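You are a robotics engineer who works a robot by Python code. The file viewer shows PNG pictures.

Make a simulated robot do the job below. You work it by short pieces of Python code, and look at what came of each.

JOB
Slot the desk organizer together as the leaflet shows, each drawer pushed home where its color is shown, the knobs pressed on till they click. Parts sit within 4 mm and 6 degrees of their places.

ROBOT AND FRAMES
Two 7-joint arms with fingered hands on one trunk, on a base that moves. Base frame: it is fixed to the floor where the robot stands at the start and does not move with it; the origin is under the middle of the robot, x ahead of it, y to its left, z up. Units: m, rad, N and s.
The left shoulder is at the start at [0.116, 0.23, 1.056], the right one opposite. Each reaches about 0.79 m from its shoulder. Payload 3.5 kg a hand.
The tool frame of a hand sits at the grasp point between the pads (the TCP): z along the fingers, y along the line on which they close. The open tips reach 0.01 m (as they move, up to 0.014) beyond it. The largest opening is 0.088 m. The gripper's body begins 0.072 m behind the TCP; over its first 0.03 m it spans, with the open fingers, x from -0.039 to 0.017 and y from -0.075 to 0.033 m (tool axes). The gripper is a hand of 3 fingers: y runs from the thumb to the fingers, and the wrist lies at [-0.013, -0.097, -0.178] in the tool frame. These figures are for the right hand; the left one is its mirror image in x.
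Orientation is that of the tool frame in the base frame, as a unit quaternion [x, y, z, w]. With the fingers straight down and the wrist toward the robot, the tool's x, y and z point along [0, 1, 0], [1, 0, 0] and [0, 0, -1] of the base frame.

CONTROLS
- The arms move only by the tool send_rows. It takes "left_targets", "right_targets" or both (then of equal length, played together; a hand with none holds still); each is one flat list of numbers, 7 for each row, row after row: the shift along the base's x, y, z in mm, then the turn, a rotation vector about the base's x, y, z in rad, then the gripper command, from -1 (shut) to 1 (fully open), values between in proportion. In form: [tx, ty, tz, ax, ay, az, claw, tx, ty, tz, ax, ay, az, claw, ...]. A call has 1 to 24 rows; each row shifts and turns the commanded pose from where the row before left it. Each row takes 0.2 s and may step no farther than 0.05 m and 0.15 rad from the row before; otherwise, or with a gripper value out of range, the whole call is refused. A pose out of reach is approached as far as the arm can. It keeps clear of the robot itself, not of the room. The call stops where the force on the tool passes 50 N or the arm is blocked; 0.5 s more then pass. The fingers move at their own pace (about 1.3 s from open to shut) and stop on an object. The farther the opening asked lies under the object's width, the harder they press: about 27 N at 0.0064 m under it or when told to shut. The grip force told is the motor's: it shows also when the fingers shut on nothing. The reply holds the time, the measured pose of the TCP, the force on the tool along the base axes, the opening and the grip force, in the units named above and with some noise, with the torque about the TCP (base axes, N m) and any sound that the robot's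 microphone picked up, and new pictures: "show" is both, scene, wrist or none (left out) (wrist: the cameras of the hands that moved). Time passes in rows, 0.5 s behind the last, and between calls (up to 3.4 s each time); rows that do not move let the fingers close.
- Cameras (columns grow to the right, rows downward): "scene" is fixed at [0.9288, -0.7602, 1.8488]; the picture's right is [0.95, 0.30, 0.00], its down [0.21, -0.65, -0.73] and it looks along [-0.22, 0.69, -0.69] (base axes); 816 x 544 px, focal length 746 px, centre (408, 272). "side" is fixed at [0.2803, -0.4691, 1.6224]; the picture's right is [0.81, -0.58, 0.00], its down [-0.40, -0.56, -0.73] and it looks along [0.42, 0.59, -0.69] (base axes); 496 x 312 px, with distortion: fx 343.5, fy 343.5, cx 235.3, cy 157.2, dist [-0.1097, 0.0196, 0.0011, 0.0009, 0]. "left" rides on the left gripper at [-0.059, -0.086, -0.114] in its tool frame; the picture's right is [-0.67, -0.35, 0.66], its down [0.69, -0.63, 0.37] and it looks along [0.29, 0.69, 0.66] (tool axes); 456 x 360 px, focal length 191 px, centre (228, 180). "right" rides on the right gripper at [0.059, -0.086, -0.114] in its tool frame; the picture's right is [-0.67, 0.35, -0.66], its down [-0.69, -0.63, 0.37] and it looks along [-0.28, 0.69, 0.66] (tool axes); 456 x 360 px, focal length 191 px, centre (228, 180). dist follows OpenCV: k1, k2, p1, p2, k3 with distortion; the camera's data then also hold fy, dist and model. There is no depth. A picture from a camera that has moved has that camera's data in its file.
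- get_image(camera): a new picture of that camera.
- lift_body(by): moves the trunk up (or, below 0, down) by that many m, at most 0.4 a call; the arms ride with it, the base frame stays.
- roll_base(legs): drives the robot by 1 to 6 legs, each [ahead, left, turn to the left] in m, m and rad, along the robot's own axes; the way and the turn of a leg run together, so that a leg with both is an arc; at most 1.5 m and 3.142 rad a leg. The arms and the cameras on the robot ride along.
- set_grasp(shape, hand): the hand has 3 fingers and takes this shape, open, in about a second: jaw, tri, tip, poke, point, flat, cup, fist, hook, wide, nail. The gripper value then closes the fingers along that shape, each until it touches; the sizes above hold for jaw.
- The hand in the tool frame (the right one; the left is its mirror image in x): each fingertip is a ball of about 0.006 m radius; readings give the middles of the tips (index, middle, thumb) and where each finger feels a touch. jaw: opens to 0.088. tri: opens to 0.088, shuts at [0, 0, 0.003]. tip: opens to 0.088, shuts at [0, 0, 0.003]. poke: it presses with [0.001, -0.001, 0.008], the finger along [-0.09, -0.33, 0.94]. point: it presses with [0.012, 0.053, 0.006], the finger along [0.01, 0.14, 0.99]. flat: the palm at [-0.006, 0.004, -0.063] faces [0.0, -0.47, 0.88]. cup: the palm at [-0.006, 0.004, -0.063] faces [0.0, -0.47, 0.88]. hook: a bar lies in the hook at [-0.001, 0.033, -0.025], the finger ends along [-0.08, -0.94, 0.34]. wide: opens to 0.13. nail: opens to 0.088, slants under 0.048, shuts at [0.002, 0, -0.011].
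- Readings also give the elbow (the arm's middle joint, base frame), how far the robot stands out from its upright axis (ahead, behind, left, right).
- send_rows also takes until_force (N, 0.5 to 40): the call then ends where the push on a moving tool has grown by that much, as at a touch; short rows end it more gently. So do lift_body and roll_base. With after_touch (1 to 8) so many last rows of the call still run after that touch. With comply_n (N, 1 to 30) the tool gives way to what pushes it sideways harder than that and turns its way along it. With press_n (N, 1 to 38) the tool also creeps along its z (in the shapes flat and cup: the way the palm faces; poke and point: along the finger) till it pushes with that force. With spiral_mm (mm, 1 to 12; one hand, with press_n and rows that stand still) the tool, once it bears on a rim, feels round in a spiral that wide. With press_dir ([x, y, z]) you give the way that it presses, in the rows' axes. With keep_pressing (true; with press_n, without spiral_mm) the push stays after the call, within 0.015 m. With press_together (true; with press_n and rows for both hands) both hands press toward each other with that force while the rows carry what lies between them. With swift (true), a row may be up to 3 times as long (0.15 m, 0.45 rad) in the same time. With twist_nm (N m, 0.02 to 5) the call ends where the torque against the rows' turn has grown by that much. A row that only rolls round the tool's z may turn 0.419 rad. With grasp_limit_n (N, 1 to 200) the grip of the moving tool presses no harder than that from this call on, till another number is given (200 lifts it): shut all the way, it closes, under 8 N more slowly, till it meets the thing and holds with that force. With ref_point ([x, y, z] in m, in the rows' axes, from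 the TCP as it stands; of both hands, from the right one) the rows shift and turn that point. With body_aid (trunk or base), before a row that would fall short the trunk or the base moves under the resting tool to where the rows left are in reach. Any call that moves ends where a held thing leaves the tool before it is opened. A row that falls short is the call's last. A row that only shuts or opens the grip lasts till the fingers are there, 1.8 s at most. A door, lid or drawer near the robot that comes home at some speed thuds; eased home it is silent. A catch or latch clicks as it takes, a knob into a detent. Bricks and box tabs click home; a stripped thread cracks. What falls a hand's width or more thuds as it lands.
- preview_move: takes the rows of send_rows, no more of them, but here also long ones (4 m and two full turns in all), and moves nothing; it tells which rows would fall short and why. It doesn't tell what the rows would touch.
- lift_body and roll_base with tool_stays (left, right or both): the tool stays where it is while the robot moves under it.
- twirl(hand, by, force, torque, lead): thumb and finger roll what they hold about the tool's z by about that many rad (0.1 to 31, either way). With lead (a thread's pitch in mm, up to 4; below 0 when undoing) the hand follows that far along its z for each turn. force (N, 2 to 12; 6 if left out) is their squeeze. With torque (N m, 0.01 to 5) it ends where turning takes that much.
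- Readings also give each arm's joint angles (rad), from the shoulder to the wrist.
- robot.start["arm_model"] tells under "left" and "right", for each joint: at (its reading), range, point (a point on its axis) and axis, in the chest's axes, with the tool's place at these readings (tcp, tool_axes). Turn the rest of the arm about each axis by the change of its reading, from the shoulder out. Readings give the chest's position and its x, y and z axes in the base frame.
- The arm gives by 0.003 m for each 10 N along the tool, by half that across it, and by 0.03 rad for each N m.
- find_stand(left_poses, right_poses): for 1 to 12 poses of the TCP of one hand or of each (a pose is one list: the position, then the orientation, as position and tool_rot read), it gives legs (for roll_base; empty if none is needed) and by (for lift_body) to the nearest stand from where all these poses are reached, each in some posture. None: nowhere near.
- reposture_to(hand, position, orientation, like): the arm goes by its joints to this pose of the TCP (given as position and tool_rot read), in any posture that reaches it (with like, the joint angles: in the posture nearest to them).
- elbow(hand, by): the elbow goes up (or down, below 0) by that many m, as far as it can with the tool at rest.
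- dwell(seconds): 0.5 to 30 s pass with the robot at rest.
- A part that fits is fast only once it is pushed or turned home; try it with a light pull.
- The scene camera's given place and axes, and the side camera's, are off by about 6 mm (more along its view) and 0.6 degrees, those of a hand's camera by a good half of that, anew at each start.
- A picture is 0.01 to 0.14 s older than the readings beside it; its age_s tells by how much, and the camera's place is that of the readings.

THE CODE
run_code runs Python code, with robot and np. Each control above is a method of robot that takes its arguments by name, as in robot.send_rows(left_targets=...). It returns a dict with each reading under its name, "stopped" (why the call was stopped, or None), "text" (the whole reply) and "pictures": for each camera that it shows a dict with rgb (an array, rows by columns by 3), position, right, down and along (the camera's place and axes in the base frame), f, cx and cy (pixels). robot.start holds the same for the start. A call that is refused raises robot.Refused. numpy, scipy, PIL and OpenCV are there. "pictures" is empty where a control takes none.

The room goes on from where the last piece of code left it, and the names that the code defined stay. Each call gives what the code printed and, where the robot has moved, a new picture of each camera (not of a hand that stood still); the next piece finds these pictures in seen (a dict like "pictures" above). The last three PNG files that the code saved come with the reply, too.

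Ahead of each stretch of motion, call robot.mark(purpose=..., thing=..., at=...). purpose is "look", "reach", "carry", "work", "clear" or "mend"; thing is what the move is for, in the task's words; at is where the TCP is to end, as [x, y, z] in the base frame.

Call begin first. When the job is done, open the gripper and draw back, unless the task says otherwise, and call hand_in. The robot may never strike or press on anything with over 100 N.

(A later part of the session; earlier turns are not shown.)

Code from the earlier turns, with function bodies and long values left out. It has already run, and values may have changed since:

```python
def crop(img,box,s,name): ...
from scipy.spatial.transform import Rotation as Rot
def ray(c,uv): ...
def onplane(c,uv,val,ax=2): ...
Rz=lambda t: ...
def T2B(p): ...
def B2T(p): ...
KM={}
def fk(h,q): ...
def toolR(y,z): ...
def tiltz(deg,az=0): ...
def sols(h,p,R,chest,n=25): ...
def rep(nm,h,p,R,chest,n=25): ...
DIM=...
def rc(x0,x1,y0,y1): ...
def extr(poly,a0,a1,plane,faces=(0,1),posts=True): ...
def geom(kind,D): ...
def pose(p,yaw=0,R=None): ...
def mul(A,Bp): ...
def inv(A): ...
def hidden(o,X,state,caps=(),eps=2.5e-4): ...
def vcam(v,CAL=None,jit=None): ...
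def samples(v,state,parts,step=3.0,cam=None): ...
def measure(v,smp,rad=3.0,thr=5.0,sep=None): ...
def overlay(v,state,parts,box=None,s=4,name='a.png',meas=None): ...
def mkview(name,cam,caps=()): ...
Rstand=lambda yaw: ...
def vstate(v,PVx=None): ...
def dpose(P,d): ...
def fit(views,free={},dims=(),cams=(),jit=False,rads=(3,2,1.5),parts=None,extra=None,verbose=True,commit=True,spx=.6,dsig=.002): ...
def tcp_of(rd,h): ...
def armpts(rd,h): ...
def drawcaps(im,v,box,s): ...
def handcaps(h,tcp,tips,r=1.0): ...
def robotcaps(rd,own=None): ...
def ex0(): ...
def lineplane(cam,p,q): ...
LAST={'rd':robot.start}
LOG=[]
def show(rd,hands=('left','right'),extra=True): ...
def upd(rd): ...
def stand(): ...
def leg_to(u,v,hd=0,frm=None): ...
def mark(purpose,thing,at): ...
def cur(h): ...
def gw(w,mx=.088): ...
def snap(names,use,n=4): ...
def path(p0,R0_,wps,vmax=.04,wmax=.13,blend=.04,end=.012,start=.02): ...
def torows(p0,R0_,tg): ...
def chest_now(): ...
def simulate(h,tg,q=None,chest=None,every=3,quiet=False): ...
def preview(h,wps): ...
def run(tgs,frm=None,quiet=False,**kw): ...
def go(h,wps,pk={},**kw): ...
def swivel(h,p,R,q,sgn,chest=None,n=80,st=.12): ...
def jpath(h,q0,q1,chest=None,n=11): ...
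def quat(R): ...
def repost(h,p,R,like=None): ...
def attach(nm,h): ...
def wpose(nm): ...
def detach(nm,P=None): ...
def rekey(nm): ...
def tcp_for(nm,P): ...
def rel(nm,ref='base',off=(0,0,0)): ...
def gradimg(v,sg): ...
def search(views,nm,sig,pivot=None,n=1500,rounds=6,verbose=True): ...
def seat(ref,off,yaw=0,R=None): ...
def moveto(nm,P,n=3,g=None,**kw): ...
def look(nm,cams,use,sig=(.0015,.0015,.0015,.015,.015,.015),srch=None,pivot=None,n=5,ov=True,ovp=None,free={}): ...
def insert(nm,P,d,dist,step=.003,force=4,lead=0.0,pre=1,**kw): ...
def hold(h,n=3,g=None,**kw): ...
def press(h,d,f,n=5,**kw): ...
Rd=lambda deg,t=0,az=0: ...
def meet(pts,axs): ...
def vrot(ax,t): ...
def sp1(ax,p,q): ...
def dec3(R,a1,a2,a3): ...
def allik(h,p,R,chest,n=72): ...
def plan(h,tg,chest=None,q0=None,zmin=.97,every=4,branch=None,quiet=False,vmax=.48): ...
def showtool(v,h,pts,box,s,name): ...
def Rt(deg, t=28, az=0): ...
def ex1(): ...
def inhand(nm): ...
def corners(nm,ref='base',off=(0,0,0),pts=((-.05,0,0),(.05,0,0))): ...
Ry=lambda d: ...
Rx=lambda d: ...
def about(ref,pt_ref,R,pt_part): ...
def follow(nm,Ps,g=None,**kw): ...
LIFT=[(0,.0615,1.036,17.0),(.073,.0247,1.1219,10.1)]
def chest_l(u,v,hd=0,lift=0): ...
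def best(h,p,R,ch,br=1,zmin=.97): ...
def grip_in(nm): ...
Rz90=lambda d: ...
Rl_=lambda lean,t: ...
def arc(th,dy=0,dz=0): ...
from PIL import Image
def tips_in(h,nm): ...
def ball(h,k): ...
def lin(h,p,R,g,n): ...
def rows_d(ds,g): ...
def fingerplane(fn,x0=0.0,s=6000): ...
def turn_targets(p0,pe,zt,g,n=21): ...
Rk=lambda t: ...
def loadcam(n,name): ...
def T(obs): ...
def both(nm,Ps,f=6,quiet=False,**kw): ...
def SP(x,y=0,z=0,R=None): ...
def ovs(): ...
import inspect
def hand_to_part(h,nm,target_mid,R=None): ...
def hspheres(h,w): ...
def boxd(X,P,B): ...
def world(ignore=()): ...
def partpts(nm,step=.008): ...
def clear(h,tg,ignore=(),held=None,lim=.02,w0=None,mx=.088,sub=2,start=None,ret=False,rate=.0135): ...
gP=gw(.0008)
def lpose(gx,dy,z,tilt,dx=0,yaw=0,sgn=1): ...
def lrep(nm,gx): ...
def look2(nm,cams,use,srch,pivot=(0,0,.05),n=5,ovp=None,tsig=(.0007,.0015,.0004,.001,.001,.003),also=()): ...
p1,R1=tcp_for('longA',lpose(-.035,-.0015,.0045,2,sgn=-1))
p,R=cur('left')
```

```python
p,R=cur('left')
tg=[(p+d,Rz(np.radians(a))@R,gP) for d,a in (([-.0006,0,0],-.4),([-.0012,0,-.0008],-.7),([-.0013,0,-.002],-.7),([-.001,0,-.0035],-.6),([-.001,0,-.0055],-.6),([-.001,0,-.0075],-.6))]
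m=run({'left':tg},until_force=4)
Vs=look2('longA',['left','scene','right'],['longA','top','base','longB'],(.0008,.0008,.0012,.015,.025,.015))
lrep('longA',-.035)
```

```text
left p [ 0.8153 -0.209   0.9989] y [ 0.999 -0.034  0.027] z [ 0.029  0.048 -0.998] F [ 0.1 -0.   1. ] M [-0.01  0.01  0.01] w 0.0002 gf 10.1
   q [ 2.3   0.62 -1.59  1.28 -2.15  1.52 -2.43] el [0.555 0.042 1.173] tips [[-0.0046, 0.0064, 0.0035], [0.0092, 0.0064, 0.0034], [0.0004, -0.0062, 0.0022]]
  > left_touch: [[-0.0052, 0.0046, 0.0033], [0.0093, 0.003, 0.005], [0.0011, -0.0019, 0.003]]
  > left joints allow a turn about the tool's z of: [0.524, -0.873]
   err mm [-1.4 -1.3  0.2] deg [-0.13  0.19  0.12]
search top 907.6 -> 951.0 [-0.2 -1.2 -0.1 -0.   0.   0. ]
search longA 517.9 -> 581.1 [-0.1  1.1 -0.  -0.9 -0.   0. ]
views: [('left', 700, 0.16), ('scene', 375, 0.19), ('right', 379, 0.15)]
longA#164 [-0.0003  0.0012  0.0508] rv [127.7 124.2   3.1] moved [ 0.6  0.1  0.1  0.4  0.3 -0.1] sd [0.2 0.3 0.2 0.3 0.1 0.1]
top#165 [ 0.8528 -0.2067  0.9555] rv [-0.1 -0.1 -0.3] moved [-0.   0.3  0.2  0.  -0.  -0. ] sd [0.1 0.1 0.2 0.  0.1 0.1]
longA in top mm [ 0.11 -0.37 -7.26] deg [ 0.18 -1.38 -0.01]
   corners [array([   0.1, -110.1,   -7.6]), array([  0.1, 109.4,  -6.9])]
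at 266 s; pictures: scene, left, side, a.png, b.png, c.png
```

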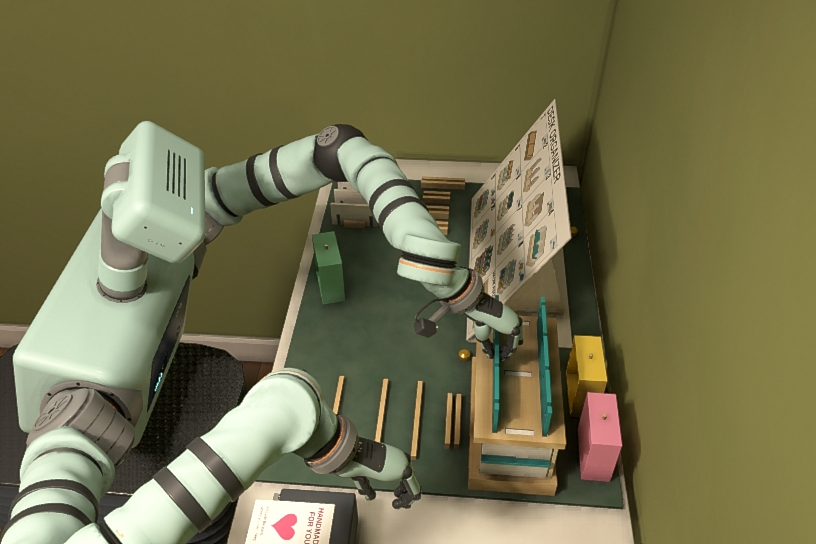

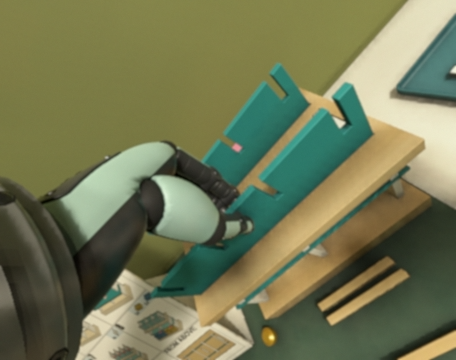

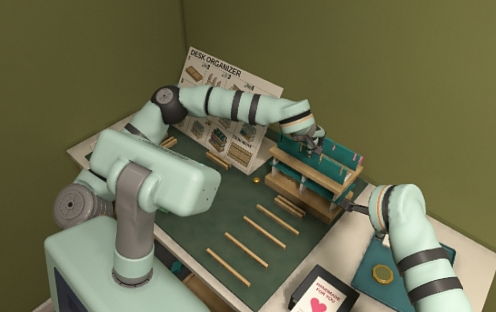

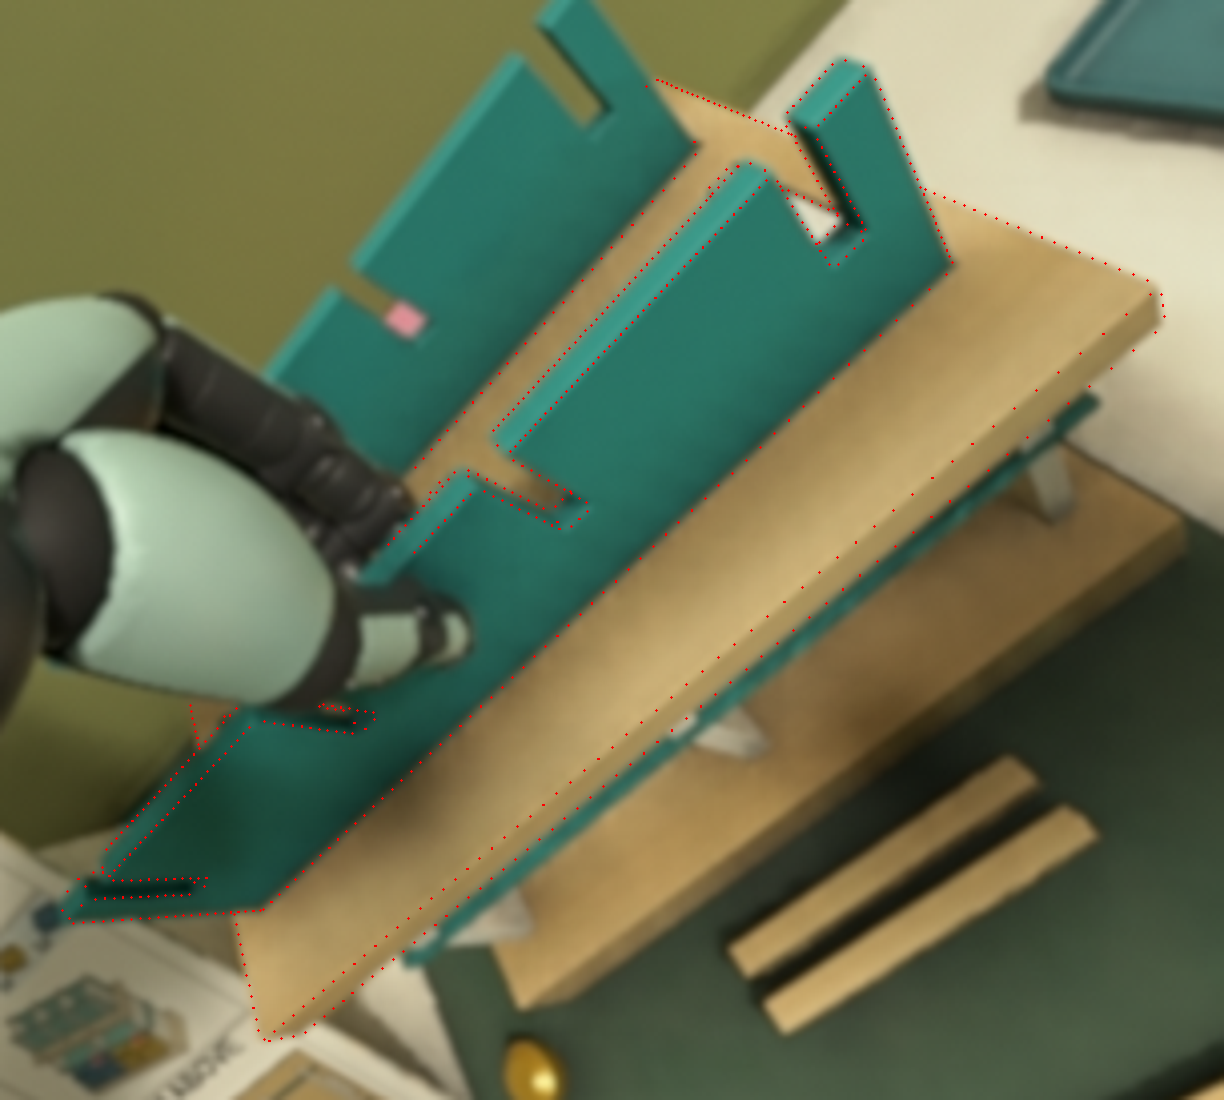

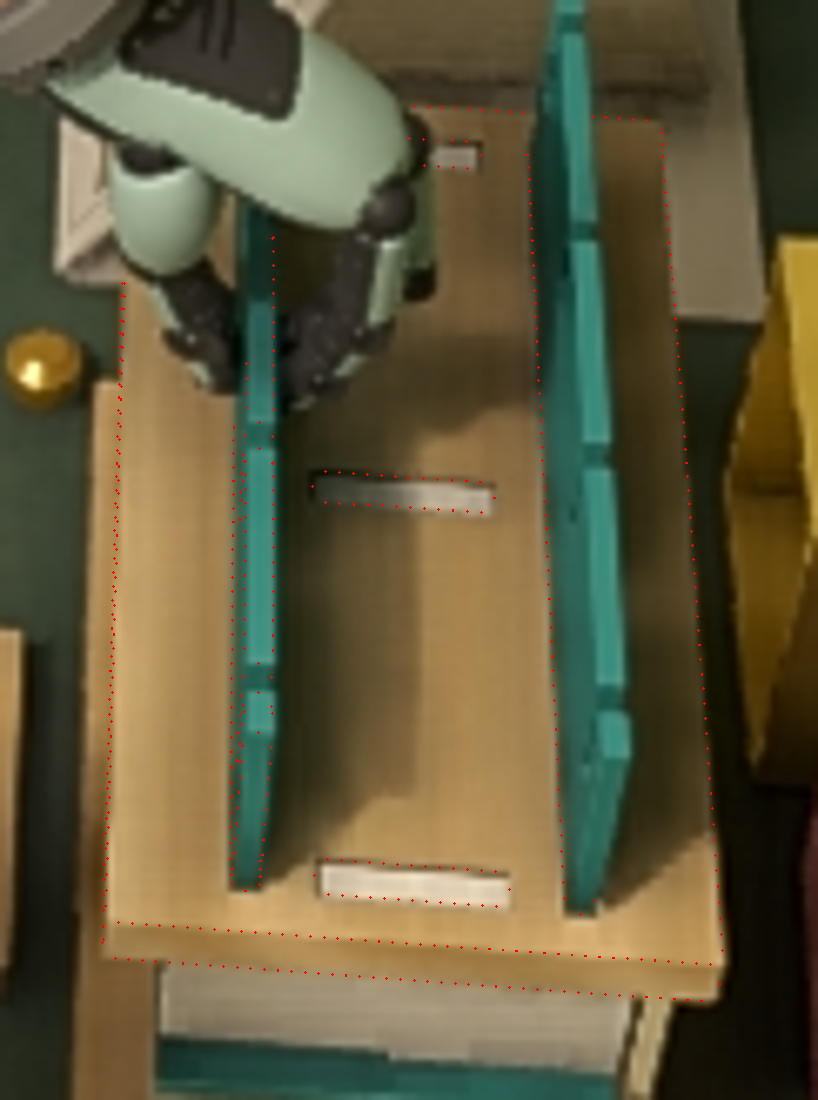

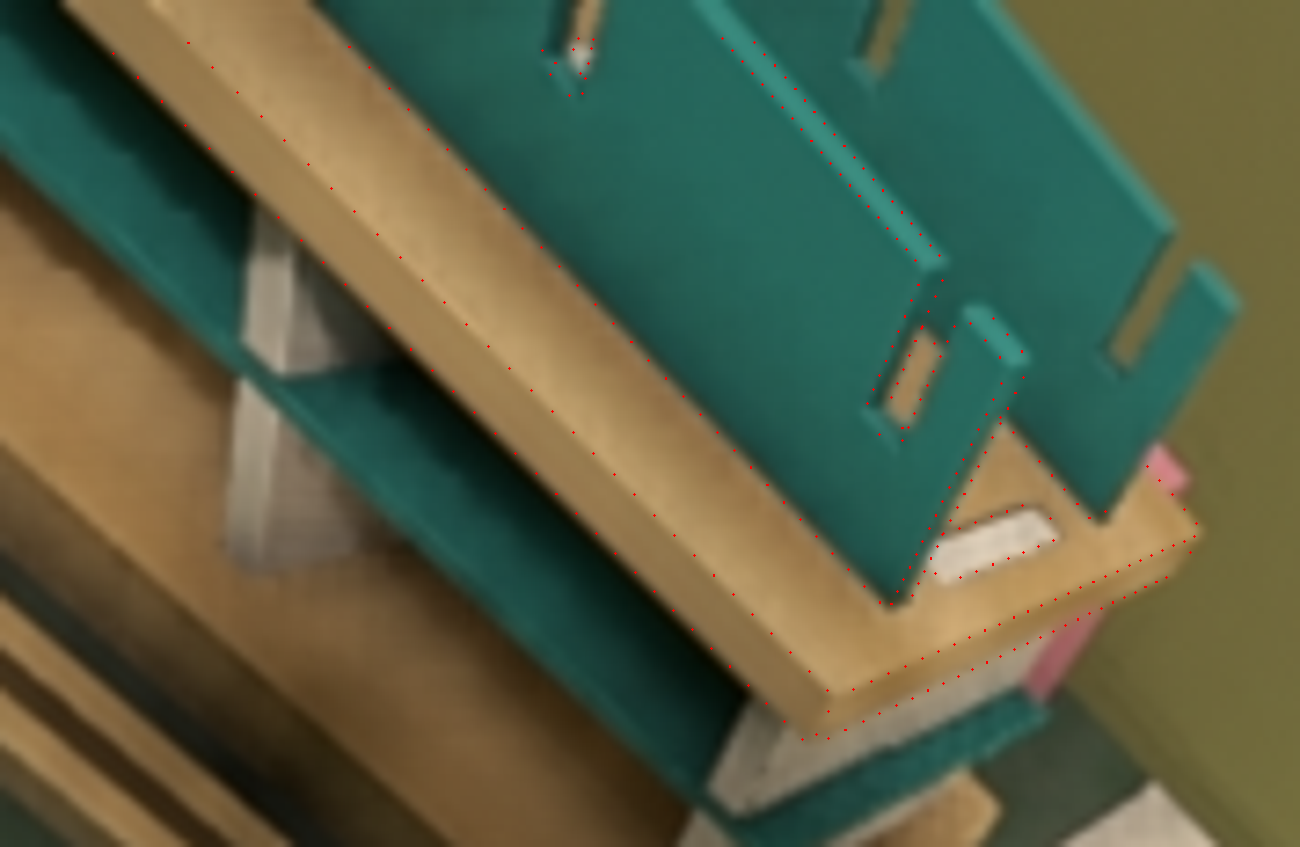

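```python
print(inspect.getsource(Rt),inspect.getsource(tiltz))
for r in LOG:
    if r.get('time_s') in (13.5,23.1,35.9,46.1,57.4,79.3,91.7,111.9):
        p,R=tcp_of(r,'left'); print(r['time_s'],p.round(3),'y',R[:,1].round(2),'z',R[:,2].round(2),np.round(r['left_joint angles'],2),B2T(r['left_elbow']).round(2))
ch=chest_now()
def bestq(h,p,R,ch=None,br=1,zmin=.97,vmax=.48):
    Q,E,Wp=allik(h,np.array(p),R,ch or chest_now()); lim=KM[h]['lim']
    ok=((E[:,2]>zmin)|(E[:,0]<.37))&(Q[:,1]>0)&(Q[:,2]<1)&(Q[:,5]*br>0)&(E[:,1]<vmax) if len(Q) else []
    if not np.any(ok): return '  --  '
    Q=Q[ok]; mg=np.minimum(Q-lim[:,0],lim[:,1]-Q).min(1); j=mg.argmax(); return '%.2f(q4 %.1f q7 %.1f)'%(mg[j],Q[j,3],Q[j,6])
for yaw in (90,-90):
  for t in (15,25,35,45):
    R=Ry(-t)@Rd(yaw)
    print('yaw',yaw,'t',t,'z',R[:,2].round(2))
    print('   pick ',[bestq('left',(.528,v,.853),R) for v in (.2938,.3416,.3898,.4375)])
    print('   place',[bestq('left',(.853,v,1.03),R) for v in (-.1075,-.1715,-.2355,-.2995)])
```

```text
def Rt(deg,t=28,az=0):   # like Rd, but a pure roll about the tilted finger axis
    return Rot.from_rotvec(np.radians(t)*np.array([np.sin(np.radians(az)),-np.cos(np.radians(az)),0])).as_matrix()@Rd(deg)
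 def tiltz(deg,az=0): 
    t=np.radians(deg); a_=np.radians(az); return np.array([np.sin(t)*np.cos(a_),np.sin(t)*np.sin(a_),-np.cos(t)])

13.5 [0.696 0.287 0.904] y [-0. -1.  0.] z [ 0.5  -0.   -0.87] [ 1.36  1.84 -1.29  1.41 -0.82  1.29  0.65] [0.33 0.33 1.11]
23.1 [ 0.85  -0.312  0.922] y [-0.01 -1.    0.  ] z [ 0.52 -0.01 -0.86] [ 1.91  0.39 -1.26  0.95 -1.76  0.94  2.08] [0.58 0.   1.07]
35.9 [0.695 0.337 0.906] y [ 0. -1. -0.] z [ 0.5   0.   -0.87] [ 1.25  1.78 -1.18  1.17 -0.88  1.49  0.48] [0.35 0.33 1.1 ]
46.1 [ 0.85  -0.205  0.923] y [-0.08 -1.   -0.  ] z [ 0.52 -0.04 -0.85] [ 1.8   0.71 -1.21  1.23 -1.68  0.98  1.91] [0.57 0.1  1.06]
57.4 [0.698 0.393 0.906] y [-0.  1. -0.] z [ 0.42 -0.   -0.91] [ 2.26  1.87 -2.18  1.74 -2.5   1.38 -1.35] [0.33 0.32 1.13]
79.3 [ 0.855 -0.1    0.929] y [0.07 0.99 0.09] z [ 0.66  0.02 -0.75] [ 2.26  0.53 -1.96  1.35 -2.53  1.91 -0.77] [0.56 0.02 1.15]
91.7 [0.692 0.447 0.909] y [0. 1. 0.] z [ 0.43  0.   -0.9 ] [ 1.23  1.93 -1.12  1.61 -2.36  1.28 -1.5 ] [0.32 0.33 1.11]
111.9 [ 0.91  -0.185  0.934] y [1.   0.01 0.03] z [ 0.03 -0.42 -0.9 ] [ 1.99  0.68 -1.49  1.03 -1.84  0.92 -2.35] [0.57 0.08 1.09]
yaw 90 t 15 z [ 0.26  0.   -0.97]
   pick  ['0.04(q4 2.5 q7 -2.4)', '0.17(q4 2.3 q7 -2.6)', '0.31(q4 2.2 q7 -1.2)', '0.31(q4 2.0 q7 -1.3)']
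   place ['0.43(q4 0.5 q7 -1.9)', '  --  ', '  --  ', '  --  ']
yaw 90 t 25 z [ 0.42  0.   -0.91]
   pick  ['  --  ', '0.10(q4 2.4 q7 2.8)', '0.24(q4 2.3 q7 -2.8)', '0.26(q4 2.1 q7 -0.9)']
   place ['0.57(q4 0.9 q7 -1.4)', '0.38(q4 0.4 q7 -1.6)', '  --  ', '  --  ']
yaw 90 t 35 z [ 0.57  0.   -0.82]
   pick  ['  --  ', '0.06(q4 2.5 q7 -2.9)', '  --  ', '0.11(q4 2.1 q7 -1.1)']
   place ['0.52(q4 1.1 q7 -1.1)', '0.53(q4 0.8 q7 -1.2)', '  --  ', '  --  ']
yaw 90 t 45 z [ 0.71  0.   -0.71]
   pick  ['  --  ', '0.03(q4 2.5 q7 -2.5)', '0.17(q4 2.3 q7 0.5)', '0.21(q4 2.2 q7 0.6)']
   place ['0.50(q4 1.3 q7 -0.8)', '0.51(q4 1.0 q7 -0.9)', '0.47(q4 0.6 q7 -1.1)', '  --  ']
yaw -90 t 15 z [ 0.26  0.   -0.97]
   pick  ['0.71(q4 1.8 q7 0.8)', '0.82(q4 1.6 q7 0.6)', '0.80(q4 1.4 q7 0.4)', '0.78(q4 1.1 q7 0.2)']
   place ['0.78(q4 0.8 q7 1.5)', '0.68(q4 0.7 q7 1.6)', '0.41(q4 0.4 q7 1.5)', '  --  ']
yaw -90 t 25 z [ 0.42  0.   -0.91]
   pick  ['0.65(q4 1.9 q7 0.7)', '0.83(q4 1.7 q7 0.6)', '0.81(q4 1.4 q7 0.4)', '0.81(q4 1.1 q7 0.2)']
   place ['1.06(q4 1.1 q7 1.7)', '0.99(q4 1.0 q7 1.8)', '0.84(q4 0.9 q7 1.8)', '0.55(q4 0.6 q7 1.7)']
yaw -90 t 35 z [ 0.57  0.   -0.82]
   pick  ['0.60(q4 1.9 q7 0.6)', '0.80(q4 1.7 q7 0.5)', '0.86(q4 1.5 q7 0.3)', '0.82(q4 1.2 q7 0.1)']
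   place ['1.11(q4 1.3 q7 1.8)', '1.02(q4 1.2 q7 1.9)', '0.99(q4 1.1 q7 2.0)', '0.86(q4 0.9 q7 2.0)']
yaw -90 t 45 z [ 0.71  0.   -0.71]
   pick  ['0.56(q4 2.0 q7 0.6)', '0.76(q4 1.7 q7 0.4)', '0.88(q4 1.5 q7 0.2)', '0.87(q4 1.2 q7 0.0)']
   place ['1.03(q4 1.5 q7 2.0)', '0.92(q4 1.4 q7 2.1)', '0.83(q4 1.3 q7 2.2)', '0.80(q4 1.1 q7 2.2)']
at 266 s; pictures: none, as the robot has not moved
```

```python
p,R=cur('left'); p0=p+[.0011,.0032,-.0003]
RS=Ry(-25)@Rd(90); g18=gw(.018)
def sgrip(nm,R,depth=.012):
    P=wpose(nm); c=P[0]+P[1]@[0,0,DIM['dH']-depth]; return c-R@np.array([.001,-.0005,.003])
pS=sgrip('s4',RS); print(pS)
tg=path(p0,R,[(p0+[0,0,.036],R,g18),((.72,-.02,1.04),Ry(-10)@Rd(40),g18),((.56,.36,.95),RS,g18),(pS+[0,0,.045],RS,g18),(pS+[0,0,.028],RS,g18)],vmax=.045,wmax=.14,blend=.03,start=.012,end=.01)
print(len(tg)); simulate('left',tg,every=3); plan('left',tg,q0=LAST['rd']['left_joint angles'],every=3)
clear('left',tg,ignore=('longA',),start=(p0,R),w0=.018)
```

```text
[0.5276 0.438  0.8565]
21
0 ok [ 0.816 -0.206  1.01 ] q [ 2.31  0.62 -1.59  1.25 -2.13  1.52 -2.47] el [0.56 0.04 1.17] wr [ 0.71 -0.2   1.19]
3 ok [ 0.781 -0.137  1.037] q [ 2.4   0.84 -1.64  1.56 -2.22  1.68 -2.19] el [0.53 0.1  1.21] wr [ 0.67 -0.15  1.21]
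6 ok [ 0.728 -0.034  1.039] q [ 2.5   1.12 -1.75  1.92 -2.35  1.92 -1.86] el [0.48 0.17 1.22] wr [ 0.61 -0.08  1.2 ]
9 ok [0.676 0.083 1.016] q [ 2.54  1.5  -1.86  2.22 -2.49  2.03 -1.7 ] el [0.42 0.26 1.19] wr [0.57 0.02 1.17]
12 ok [0.626 0.204 0.987] q [ 2.56  1.95 -1.97  2.36 -2.7   2.1  -1.74] el [0.32 0.32 1.12] wr [0.52 0.12 1.14]
15 ok [0.575 0.324 0.959] q [ 2.47  2.34 -1.94  2.31 -2.81  2.01 -1.82] el [0.22 0.33 1.06] wr [0.48 0.23 1.11]
17 FAIL [0.544 0.399 0.926] q [ 2.41  2.52 -1.98  2.18 -2.77  1.76 -1.84] el [0.18 0.32 1.03] wr [0.46 0.3  1.08]
18 FAIL [0.533 0.424 0.907] q [ 2.25  2.52 -1.96  2.13 -2.66  1.53 -1.75] el [0.16 0.31 1.05] wr [0.45 0.32 1.06]
19 FAIL [0.528 0.438 0.894] q [ 2.15  2.52 -1.95  2.09 -2.6   1.39 -1.68] el [0.16 0.31 1.06] wr [0.44 0.34 1.05]
20 FAIL [0.528 0.438 0.885] q [ 2.13  2.52 -1.98  2.09 -2.61  1.35 -1.63] el [0.16 0.31 1.06] wr [0.44 0.34 1.04]
cost 1003.26 min margin 0.06
   0 [ 0.816 -0.206  1.01 ] [ 2.29  0.61 -1.55  1.24 -2.17  1.54 -2.48] el [0.56 0.04 1.17] wr [ 0.71 -0.2   1.19]
   3 [ 0.781 -0.137  1.037] [ 2.34  0.83 -1.55  1.55 -2.31  1.76 -2.23] el [0.54 0.1  1.19] wr [ 0.67 -0.15  1.21]
   6 [ 0.728 -0.034  1.039] [ 2.35  1.11 -1.54  1.9  -2.51  2.1  -1.97] el [0.5  0.18 1.2 ] wr [ 0.61 -0.08  1.2 ]
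   9 [0.676 0.083 1.016] [ 2.12  1.47 -1.37  2.2  -2.72  2.31 -1.89] el [0.44 0.27 1.15] wr [0.57 0.02 1.17]
   12 [0.626 0.204 0.987] [ 0.98  1.92 -0.4   2.35 -2.62  2.04 -1.65] el [0.32 0.33 1.14] wr [0.52 0.12 1.14]
   15 [0.575 0.324 0.959] [ 1.21  2.33 -1.05  2.31 -2.36  1.39 -1.25] el [0.22 0.3  1.2 ] wr [0.48 0.23 1.11]
   18 [0.533 0.424 0.907] [ 1.21  2.4  -1.42  2.14 -2.37  0.95 -1.12] el [0.2  0.29 1.2 ] wr [0.45 0.33 1.06]
   20 [0.528 0.438 0.885] [ 1.29  2.37 -1.55  2.1  -2.44  0.92 -1.09] el [0.2  0.3  1.19] wr [0.44 0.34 1.04]
left clear: s4 11.1(mid@20)
at 266 s; pictures: none, as the robot has not moved
```

```python
RS=Ry(28)@Rd(90); pS=sgrip('s4',RS); print(pS)
tg=path(p0,R,[(p0+[0,0,.036],R,g18),((.72,.0,1.04),Ry(6)@Rd(35),g18),((.56,.37,.95),RS,g18),(pS+[0,0,.045],RS,g18),(pS+[0,0,.028],RS,g18)],vmax=.045,wmax=.14,blend=.03,start=.012,end=.01)
print(len(tg)); q=simulate('left',tg,every=3)
clear('left',tg,ignore=('longA',),start=(p0,R),w0=.018)
t2=path(pS,RS,[(pS+[0,0,.045],RS,0),((.58,.33,.97),Rz(np.radians(45))@RS,0),((.64,.16,1.02),Rz(np.radians(110))@RS,0),((.76,-.04,1.06),Rz(np.radians(170))@RS,0),((.853,-.1075,1.06),Rz(np.pi)@RS,0)],vmax=.045,wmax=.14,blend=.03,start=.012,end=.01)
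print(len(t2)); simulate('left',t2,q=q,every=3)
clear('left',t2,ignore=('s4',),start=(pS,RS),held=('s4',mul(inv((pS,RS)),wpose('s4'))),w0=.004)
```

```text
[0.5303 0.438  0.8555]
21
0 ok [ 0.816 -0.206  1.01 ] q [ 2.31  0.62 -1.59  1.25 -2.13  1.52 -2.46] el [0.56 0.04 1.17] wr [ 0.71 -0.2   1.19]
3 ok [ 0.781 -0.13   1.037] q [ 2.4   0.83 -1.64  1.47 -2.13  1.71 -2.34] el [0.53 0.1  1.2 ] wr [ 0.69 -0.14  1.22]
6 ok [ 0.726 -0.013  1.039] q [ 2.49  1.13 -1.76  1.74 -2.16  1.94 -2.21] el [0.48 0.17 1.22] wr [ 0.66 -0.06  1.22]
9 ok [0.676 0.102 1.015] q [ 2.58  1.37 -1.96  1.88 -2.25  2.15 -2.23] el [0.44 0.23 1.21] wr [0.64 0.03 1.2 ]
12 ok [0.626 0.217 0.987] q [ 2.69  1.57 -2.24  1.91 -2.46  2.35 -2.35] el [0.39 0.27 1.19] wr [0.64 0.12 1.17]
15 ok [0.576 0.332 0.959] q [ 2.79  1.74 -2.52  1.77 -2.76  2.53 -2.56] el [0.36 0.3  1.16] wr [0.63 0.23 1.13]
16 FAIL [0.56  0.369 0.947] q [ 2.76  1.8  -2.52  1.71 -2.81  2.56 -2.62] el [0.35 0.31 1.15] wr [0.63 0.27 1.12]
17 FAIL [0.546 0.403 0.926] q [ 2.71  1.88 -2.52  1.67 -2.81  2.47 -2.62] el [0.33 0.32 1.13] wr [0.62 0.3  1.09]
18 FAIL [0.536 0.425 0.907] q [ 2.65  1.92 -2.52  1.64 -2.81  2.36 -2.57] el [0.32 0.32 1.12] wr [0.61 0.33 1.07]
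20 ok [0.53  0.438 0.884] q [ 2.57  1.92 -2.52  1.63 -2.76  2.22 -2.47] el [0.32 0.32 1.11] wr [0.6  0.34 1.05]
left clear: s4 11.5(idx@20)
28
0 ok [0.53  0.438 0.867] q [ 2.5   1.9  -2.52  1.63 -2.68  2.13 -2.38] el [0.33 0.32 1.12] wr [0.6  0.34 1.03]
3 ok [0.546 0.404 0.922] q [ 2.56  1.78 -2.48  1.52 -2.72  2.5  -2.48] el [0.36 0.31 1.14] wr [0.64 0.33 1.08]
6 FAIL [0.572 0.348 0.958] q [ 2.56  1.54 -2.52  1.31 -2.59  2.81 -2.45] el [0.41 0.28 1.17] wr [0.69 0.31 1.13]
7 FAIL [0.58  0.329 0.969] q [ 2.59  1.46 -2.52  1.25 -2.48  2.81 -2.41] el [0.42 0.26 1.19] wr [0.71 0.29 1.16]
8 FAIL [0.588 0.308 0.976] q [ 2.62  1.39 -2.52  1.21 -2.36  2.81 -2.34] el [0.43 0.24 1.2 ] wr [0.72 0.27 1.18]
9 FAIL [0.595 0.288 0.982] q [ 2.63  1.34 -2.52  1.19 -2.25  2.81 -2.25] el [0.44 0.23 1.21] wr [0.72 0.25 1.2 ]
10 FAIL [0.602 0.267 0.988] q [ 2.64  1.31 -2.52  1.17 -2.14  2.81 -2.14] el [0.44 0.23 1.21] wr [0.73 0.24 1.21]
11 FAIL [0.609 0.247 0.994] q [ 2.65  1.3  -2.52  1.16 -2.03  2.81 -1.99] el [0.44 0.22 1.22] wr [0.73 0.24 1.22]
12 FAIL [0.617 0.226 1.001] q [ 2.63  1.32 -2.52  1.16 -1.91  2.81 -1.77] el [0.44 0.23 1.21] wr [0.73 0.25 1.21]
13 FAIL [0.624 0.206 1.007] q [ 2.61  1.38 -2.52  1.2  -1.76  2.81 -1.44] el [0.43 0.24 1.2 ] wr [0.72 0.27 1.19]
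15 ok [0.639 0.164 1.019] q [ 2.45  1.52 -2.17  1.3  -1.43  2.57 -0.64] el [0.42 0.27 1.17] wr [0.71 0.26 1.18]
18 ok [0.684 0.087 1.035] q [ 2.41  1.5  -1.99  1.42 -0.96  1.94  0.26] el [0.43 0.26 1.17] wr [0.71 0.21 1.2 ]
21 ok [0.731 0.009 1.05 ] q [ 2.47  1.4  -1.96  1.52 -0.78  1.37  0.96] el [0.44 0.24 1.19] wr [0.71 0.13 1.21]
24 ok [ 0.801 -0.07   1.06 ] q [ 2.49  1.12 -1.99  1.38 -0.75  1.03  1.45] el [0.49 0.18 1.21] wr [0.74 0.03 1.22]
27 ok [ 0.853 -0.107  1.06 ] q [ 2.43  0.9  -1.99  1.1  -0.73  1.03  1.51] el [0.52 0.12 1.21] wr [ 0.78 -0.01  1.22]
left clear: longB* 3.0(held@26), table* 5.8(held@0), s3* 10.1(held@3), s3 19.0(thumb@0)
at 266 s; pictures: none, as the robot has not moved
```

```python
print(LIFT)
m_=KM['right']; q4=np.linspace(.03,2.52,250); w4=(vrot(m_['ax'][3],q4-m_['at'][3])@(m_['Wc']-m_['pt'][3]))+m_['pt'][3]; dd=np.linalg.norm(w4-m_['S'],axis=1)
print('reach',dd.max(),q4[dd.argmax()],np.interp([.4,.5,.7,1.0],q4,dd),'S',m_['S'],'wrist in tool',m_['R'].T@(m_['Wc']-m_['tcp']))
for lift in (0,-.06,-.12):
    for hd in (0,30,45,60,90):
        cp,cR=chest_l(.175,0,hd,lift); print(lift,hd,(cp+cR@m_['S']).round(3))
for r in LOG[:3]: print(r.get('time_s'),r.get('stands out'))
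print(robot.start['stands out'])
for yaw,t,p in ((-90,10,(.9756,-.1273,.885)),(-90,10,(.9854,-.245,.885)),(0,0,(.9854,-.245,.9))):
    R=Ry(-t)@Rd(yaw); print(yaw,t,robot.find_stand(right_poses=[[float(x) for x in T2B(p)]+[float(x) for x in quat(R)]])['text'])
crop(robot.start['pictures']['scene']['rgb'],(0,250,300,544),4,'a.png')
```

```text
[(0, 0.0615, 1.036, 17.0), (0.073, 0.0247, 1.1219, 10.1)]
reach 0.5984372812477472 0.21 [0.5956 0.592  0.5803 0.5519] S [ 0.0426 -0.2295  0.0269] wrist in tool [-0.0127 -0.0969 -0.1778]
0 0 [ 0.285 -0.23   1.049]
0 30 [ 0.385 -0.144  1.049]
0 45 [ 0.415 -0.084  1.049]
0 60 [ 0.429 -0.019  1.049]
0 90 [0.405 0.11  1.049]
-0.06 0 [ 0.316 -0.23   0.974]
-0.06 30 [ 0.412 -0.128  0.974]
-0.06 45 [ 0.437 -0.062  0.974]
-0.06 60 [0.444 0.008 0.974]
-0.06 90 [0.405 0.141 0.974]
-0.12 0 [ 0.347 -0.23   0.898]
-0.12 30 [ 0.439 -0.113  0.898]
-0.12 45 [ 0.459 -0.041  0.898]
-0.12 60 [0.46  0.034 0.898]
-0.12 90 [0.405 0.172 0.898]
2.4 [0.468, 0.264, 0.492, 0.406]
9.0 [0.527, 0.264, 0.637, 0.405]
11.5 [0.556, 0.264, 0.634, 0.406]
[0.468, 0.238, 0.492, 0.406]
-90 10 legs: [[0.0, 0.0, 1.571]]
by: 0.0
-90 10 legs: [[0.0, 0.0, 1.571]]
by: 0.0
0 0 legs: [[0.0, -0.15, 0.0], [0.0, 0.0, 1.571]]
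by: 0.0
at 266 s; pictures: scene, side, a.png
```

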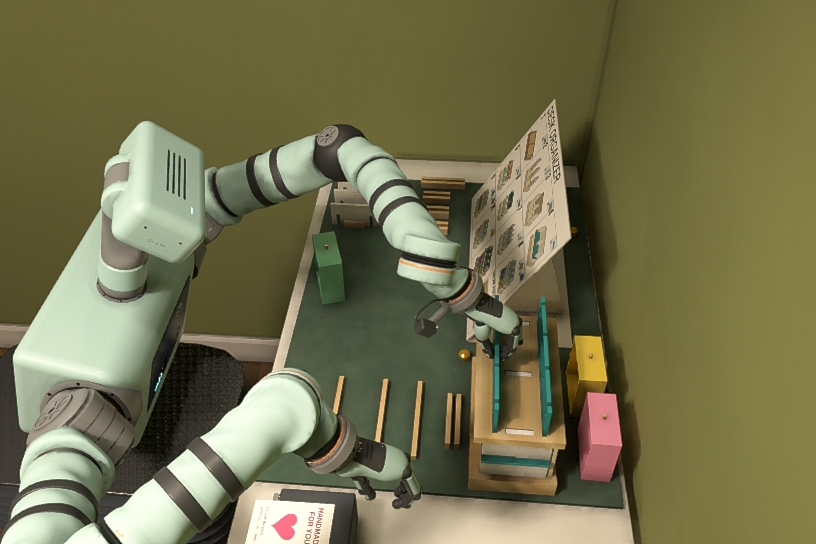

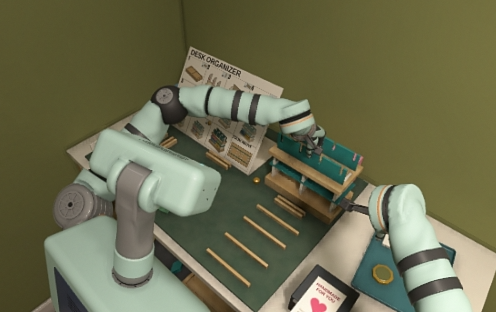

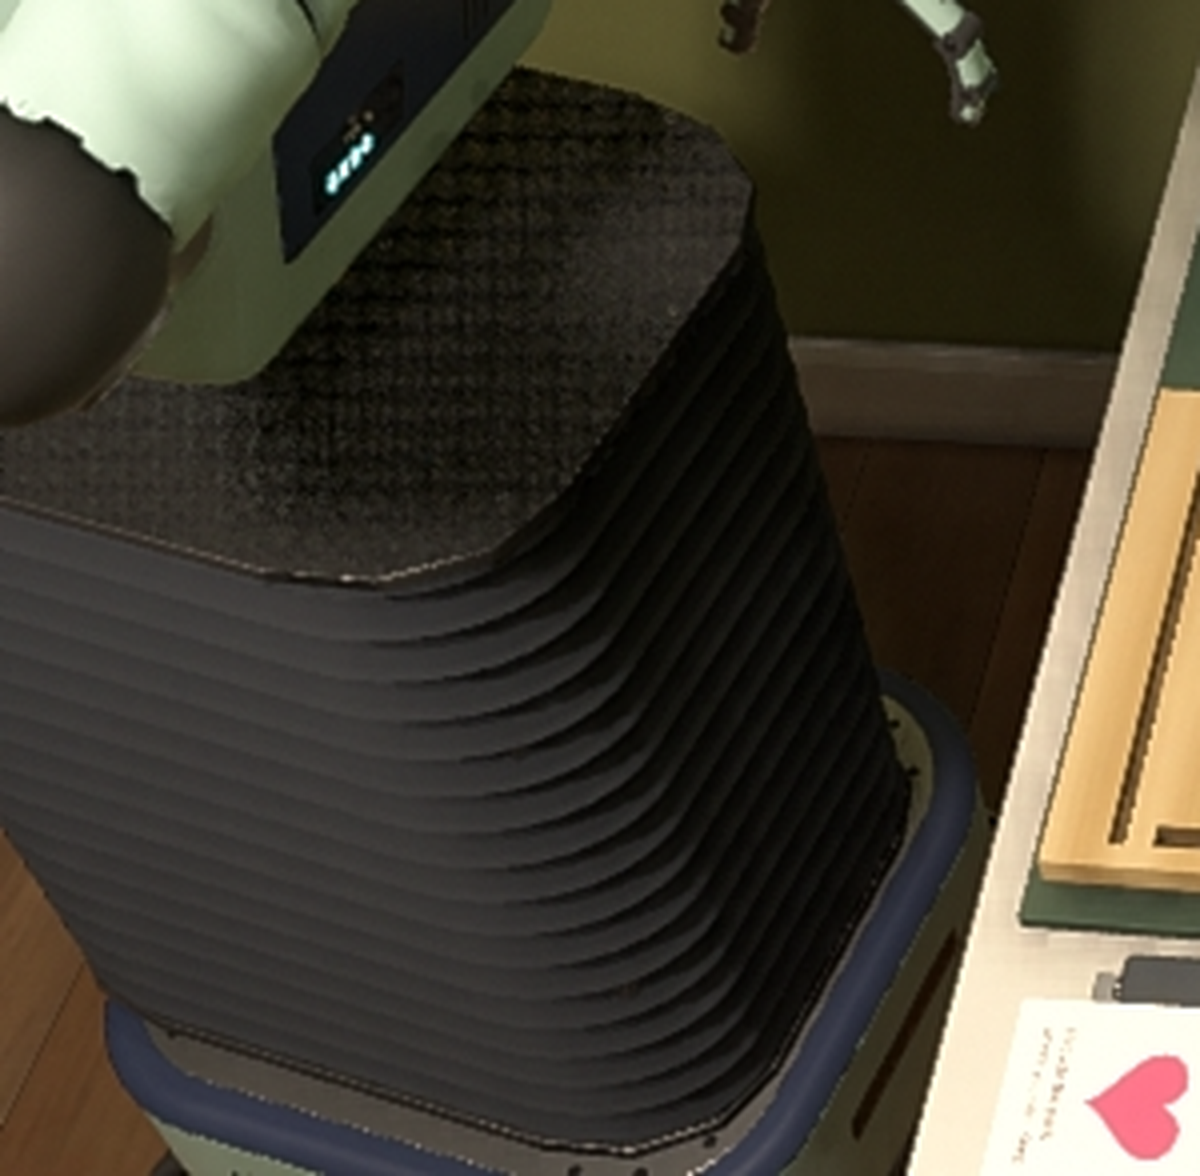

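```python
PTOP=pose((.8529,-.2037,.9553),-.25)
NOTCH=(.096,.032,-.032,-.096)
def mind(h,p,R,w,Wd,top=3):
    X,r,L=hspheres(h,w); X=X@R.T+p; out=[]
    for k,(P,B) in Wd.items():
        d=boxd(X,P,B)-r; j=d.argmin(); out.append((round(d[j]*1e3,1),k,L[j]))
    return sorted(out)[:top]
def W_fin(shorts=True,ignore=()):
    Wd=world(('top','longA','longB','s1','s2','s3','s4')+tuple(ignore))
    Wd['top']=(PTOP,geom('top',DIM)[1])
    for k,x in (('longA',-.035),('longB',.035)): Wd[k]=(mul(PTOP,pose((x,0,-.007))),geom('long',DIM)[1])
    if shorts:
        for i,y in enumerate(NOTCH): Wd['S%d'%i]=(mul(PTOP,pose((0,y,.0005))),geom('short',DIM)[1])
    return Wd
for nm in ('yellow','pink'):
  for shorts in (True,False):
    Wd=W_fin(shorts,(nm,)); res=[]
    for tilt in range(-20,61,5):
      for lean in (-6,-3,0,3,6):
        for off in (-.008,0,.008):
            R=Ry(lean)@Rx(tilt)@Rd(0); c=wpose(nm)[0]+[0,off,-.005]; p=c-R@np.array([-.001,0,.003])
            d=mind('right',p,R,.054,Wd); res.append((d[0][0],tilt,lean,off,d,p,R))
    res.sort(key=lambda x:-x[0]); print(nm,shorts)
    for r in res[:3]+[x for x in res if x[2]==0 and x[3]==0][:2]:
        print('  ',r[1:4],[(float(a),b,c) for a,b,c in r[4]],[bestq('right',r[5],r[6],chest_l(.172,-.12,0,l),zmin=.95) for l in (-.03,-.06)])
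```

```text
yellow True
   (0, 6, -0.008) [(8.9, 'bwall', 'idx'), (13.4, 'S1', 'wrist'), (14.0, 'longB', 'cam')] ['  --  ', '  --  ']
   (0, 6, 0) [(8.9, 'bwall', 'idx'), (14.1, 'top', 'thumb'), (14.7, 'S0', 'wrist')] ['  --  ', '  --  ']
   (0, 6, 0.008) [(8.9, 'bwall', 'idx'), (10.9, 'S0', 'wrist'), (14.1, 'leaf', 'cam')] ['  --  ', '  --  ']
   (0, 0, 0) [(1.3, 'longB', 'wrist'), (4.5, 'S0', 'wrist'), (8.4, 'S1', 'wrist')] ['  --  ', '  --  ']
   (5, 0, 0) [(-0.2, 'S1', 'wrist'), (0.2, 'longB', 'wrist'), (9.4, 'top', 'thumb')] ['  --  ', '  --  ']
yellow False
   (0, 6, -0.008) [(8.9, 'bwall', 'idx'), (14.0, 'longB', 'cam'), (14.1, 'top', 'thumb')] ['  --  ', '  --  ']
   (0, 6, 0) [(8.9, 'bwall', 'idx'), (14.1, 'top', 'thumb'), (15.2, 'longB', 'wrist')] ['  --  ', '  --  ']
   (0, 6, 0.008) [(8.9, 'bwall', 'idx'), (14.1, 'leaf', 'cam'), (14.1, 'top', 'thumb')] ['  --  ', '  --  ']
   (-5, 0, 0) [(1.5, 'longB', 'wrist'), (9.4, 'top', 'thumb'), (12.2, 'bwall', 'idx')] ['  --  ', '  --  ']
   (0, 0, 0) [(1.3, 'longB', 'wrist'), (9.4, 'top', 'thumb'), (12.2, 'bwall', 'idx')] ['  --  ', '  --  ']
pink True
   (5, 0, -0.008) [(2.4, 'bwall', 'idx'), (3.1, 'longB', 'cam'), (5.8, 'S3', 'wrist')] ['  --  ', '0.36(q4 0.6 q7 2.6)']
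   (5, 0, 0) [(2.4, 'bwall', 'idx'), (3.1, 'longB', 'cam'), (9.2, 'S2', 'wrist')] ['  --  ', '0.34(q4 0.5 q7 2.7)']
   (5, 0, 0.008) [(2.4, 'bwall', 'idx'), (3.1, 'longB', 'cam'), (4.7, 'S2', 'wrist')] ['  --  ', '0.31(q4 0.5 q7 2.7)']
   (5, 0, 0) [(2.4, 'bwall', 'idx'), (3.1, 'longB', 'cam'), (9.2, 'S2', 'wrist')] ['  --  ', '0.34(q4 0.5 q7 2.7)']
   (10, 0, 0) [(1.9, 'S3', 'wrist'), (2.4, 'bwall', 'idx'), (4.4, 'longB', 'wrist')] ['0.19(q4 0.3 q7 2.8)', '0.35(q4 0.6 q7 2.6)']
pink False
   (5, 0, -0.008) [(2.4, 'bwall', 'idx'), (3.1, 'longB', 'cam'), (19.8, 'top', 'thumb')] ['  --  ', '0.36(q4 0.6 q7 2.6)']
   (5, 0, 0) [(2.4, 'bwall', 'idx'), (3.1, 'longB', 'cam'), (19.7, 'top', 'thumb')] ['  --  ', '0.34(q4 0.5 q7 2.7)']
   (5, 0, 0.008) [(2.4, 'bwall', 'idx'), (3.1, 'longB', 'cam'), (19.7, 'top', 'thumb')] ['  --  ', '0.31(q4 0.5 q7 2.7)']
   (5, 0, 0) [(2.4, 'bwall', 'idx'), (3.1, 'longB', 'cam'), (19.7, 'top', 'thumb')] ['  --  ', '0.34(q4 0.5 q7 2.7)']
   (10, 0, 0) [(2.4, 'bwall', 'idx'), (4.4, 'longB', 'wrist'), (19.8, 'top', 'thumb')] ['0.19(q4 0.3 q7 2.8)', '0.35(q4 0.6 q7 2.6)']
at 266 s; pictures: none, as the robot has not moved
```

```python
VC=snap(['scene','side'],[],8)
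def enh(img,box,s,name):
    a=img[box[1]:box[3],box[0]:box[2]].astype(float); lo,hi=np.percentile(a,1),np.percentile(a,85); a=np.clip((a-lo)/(hi-lo),0,1)*255
    Image.fromarray(a.astype(np.uint8)).resize(((box[2]-box[0])*s,(box[3]-box[1])*s),Image.BICUBIC).save(name)
enh(VC[0]['cam']['rgb'],(540,0,680,200),6,'a.png'); enh(VC[1]['cam']['rgb'],(150,0,230,110),10,'b.png')
enh(VC[0]['cam']['rgb'],(560,300,700,544),5,'c.png')
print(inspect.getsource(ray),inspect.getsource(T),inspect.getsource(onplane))
m_=KM['right']; print((m_['R'].T@m_['ax'][6]).round(3),(m_['R'].T@(m_['pt'][6]-m_['tcp'])).round(3))
```

```text
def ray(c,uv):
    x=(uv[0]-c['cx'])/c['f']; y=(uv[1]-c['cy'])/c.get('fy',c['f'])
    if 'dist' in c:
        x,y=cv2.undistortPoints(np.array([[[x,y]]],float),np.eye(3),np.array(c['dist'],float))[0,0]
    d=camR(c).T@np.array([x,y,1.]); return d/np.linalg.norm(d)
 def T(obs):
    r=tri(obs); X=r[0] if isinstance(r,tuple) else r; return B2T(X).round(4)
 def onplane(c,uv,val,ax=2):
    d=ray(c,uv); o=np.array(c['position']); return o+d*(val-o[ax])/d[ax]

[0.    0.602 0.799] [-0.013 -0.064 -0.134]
at 266 s; pictures: a.png, b.png, c.png
```

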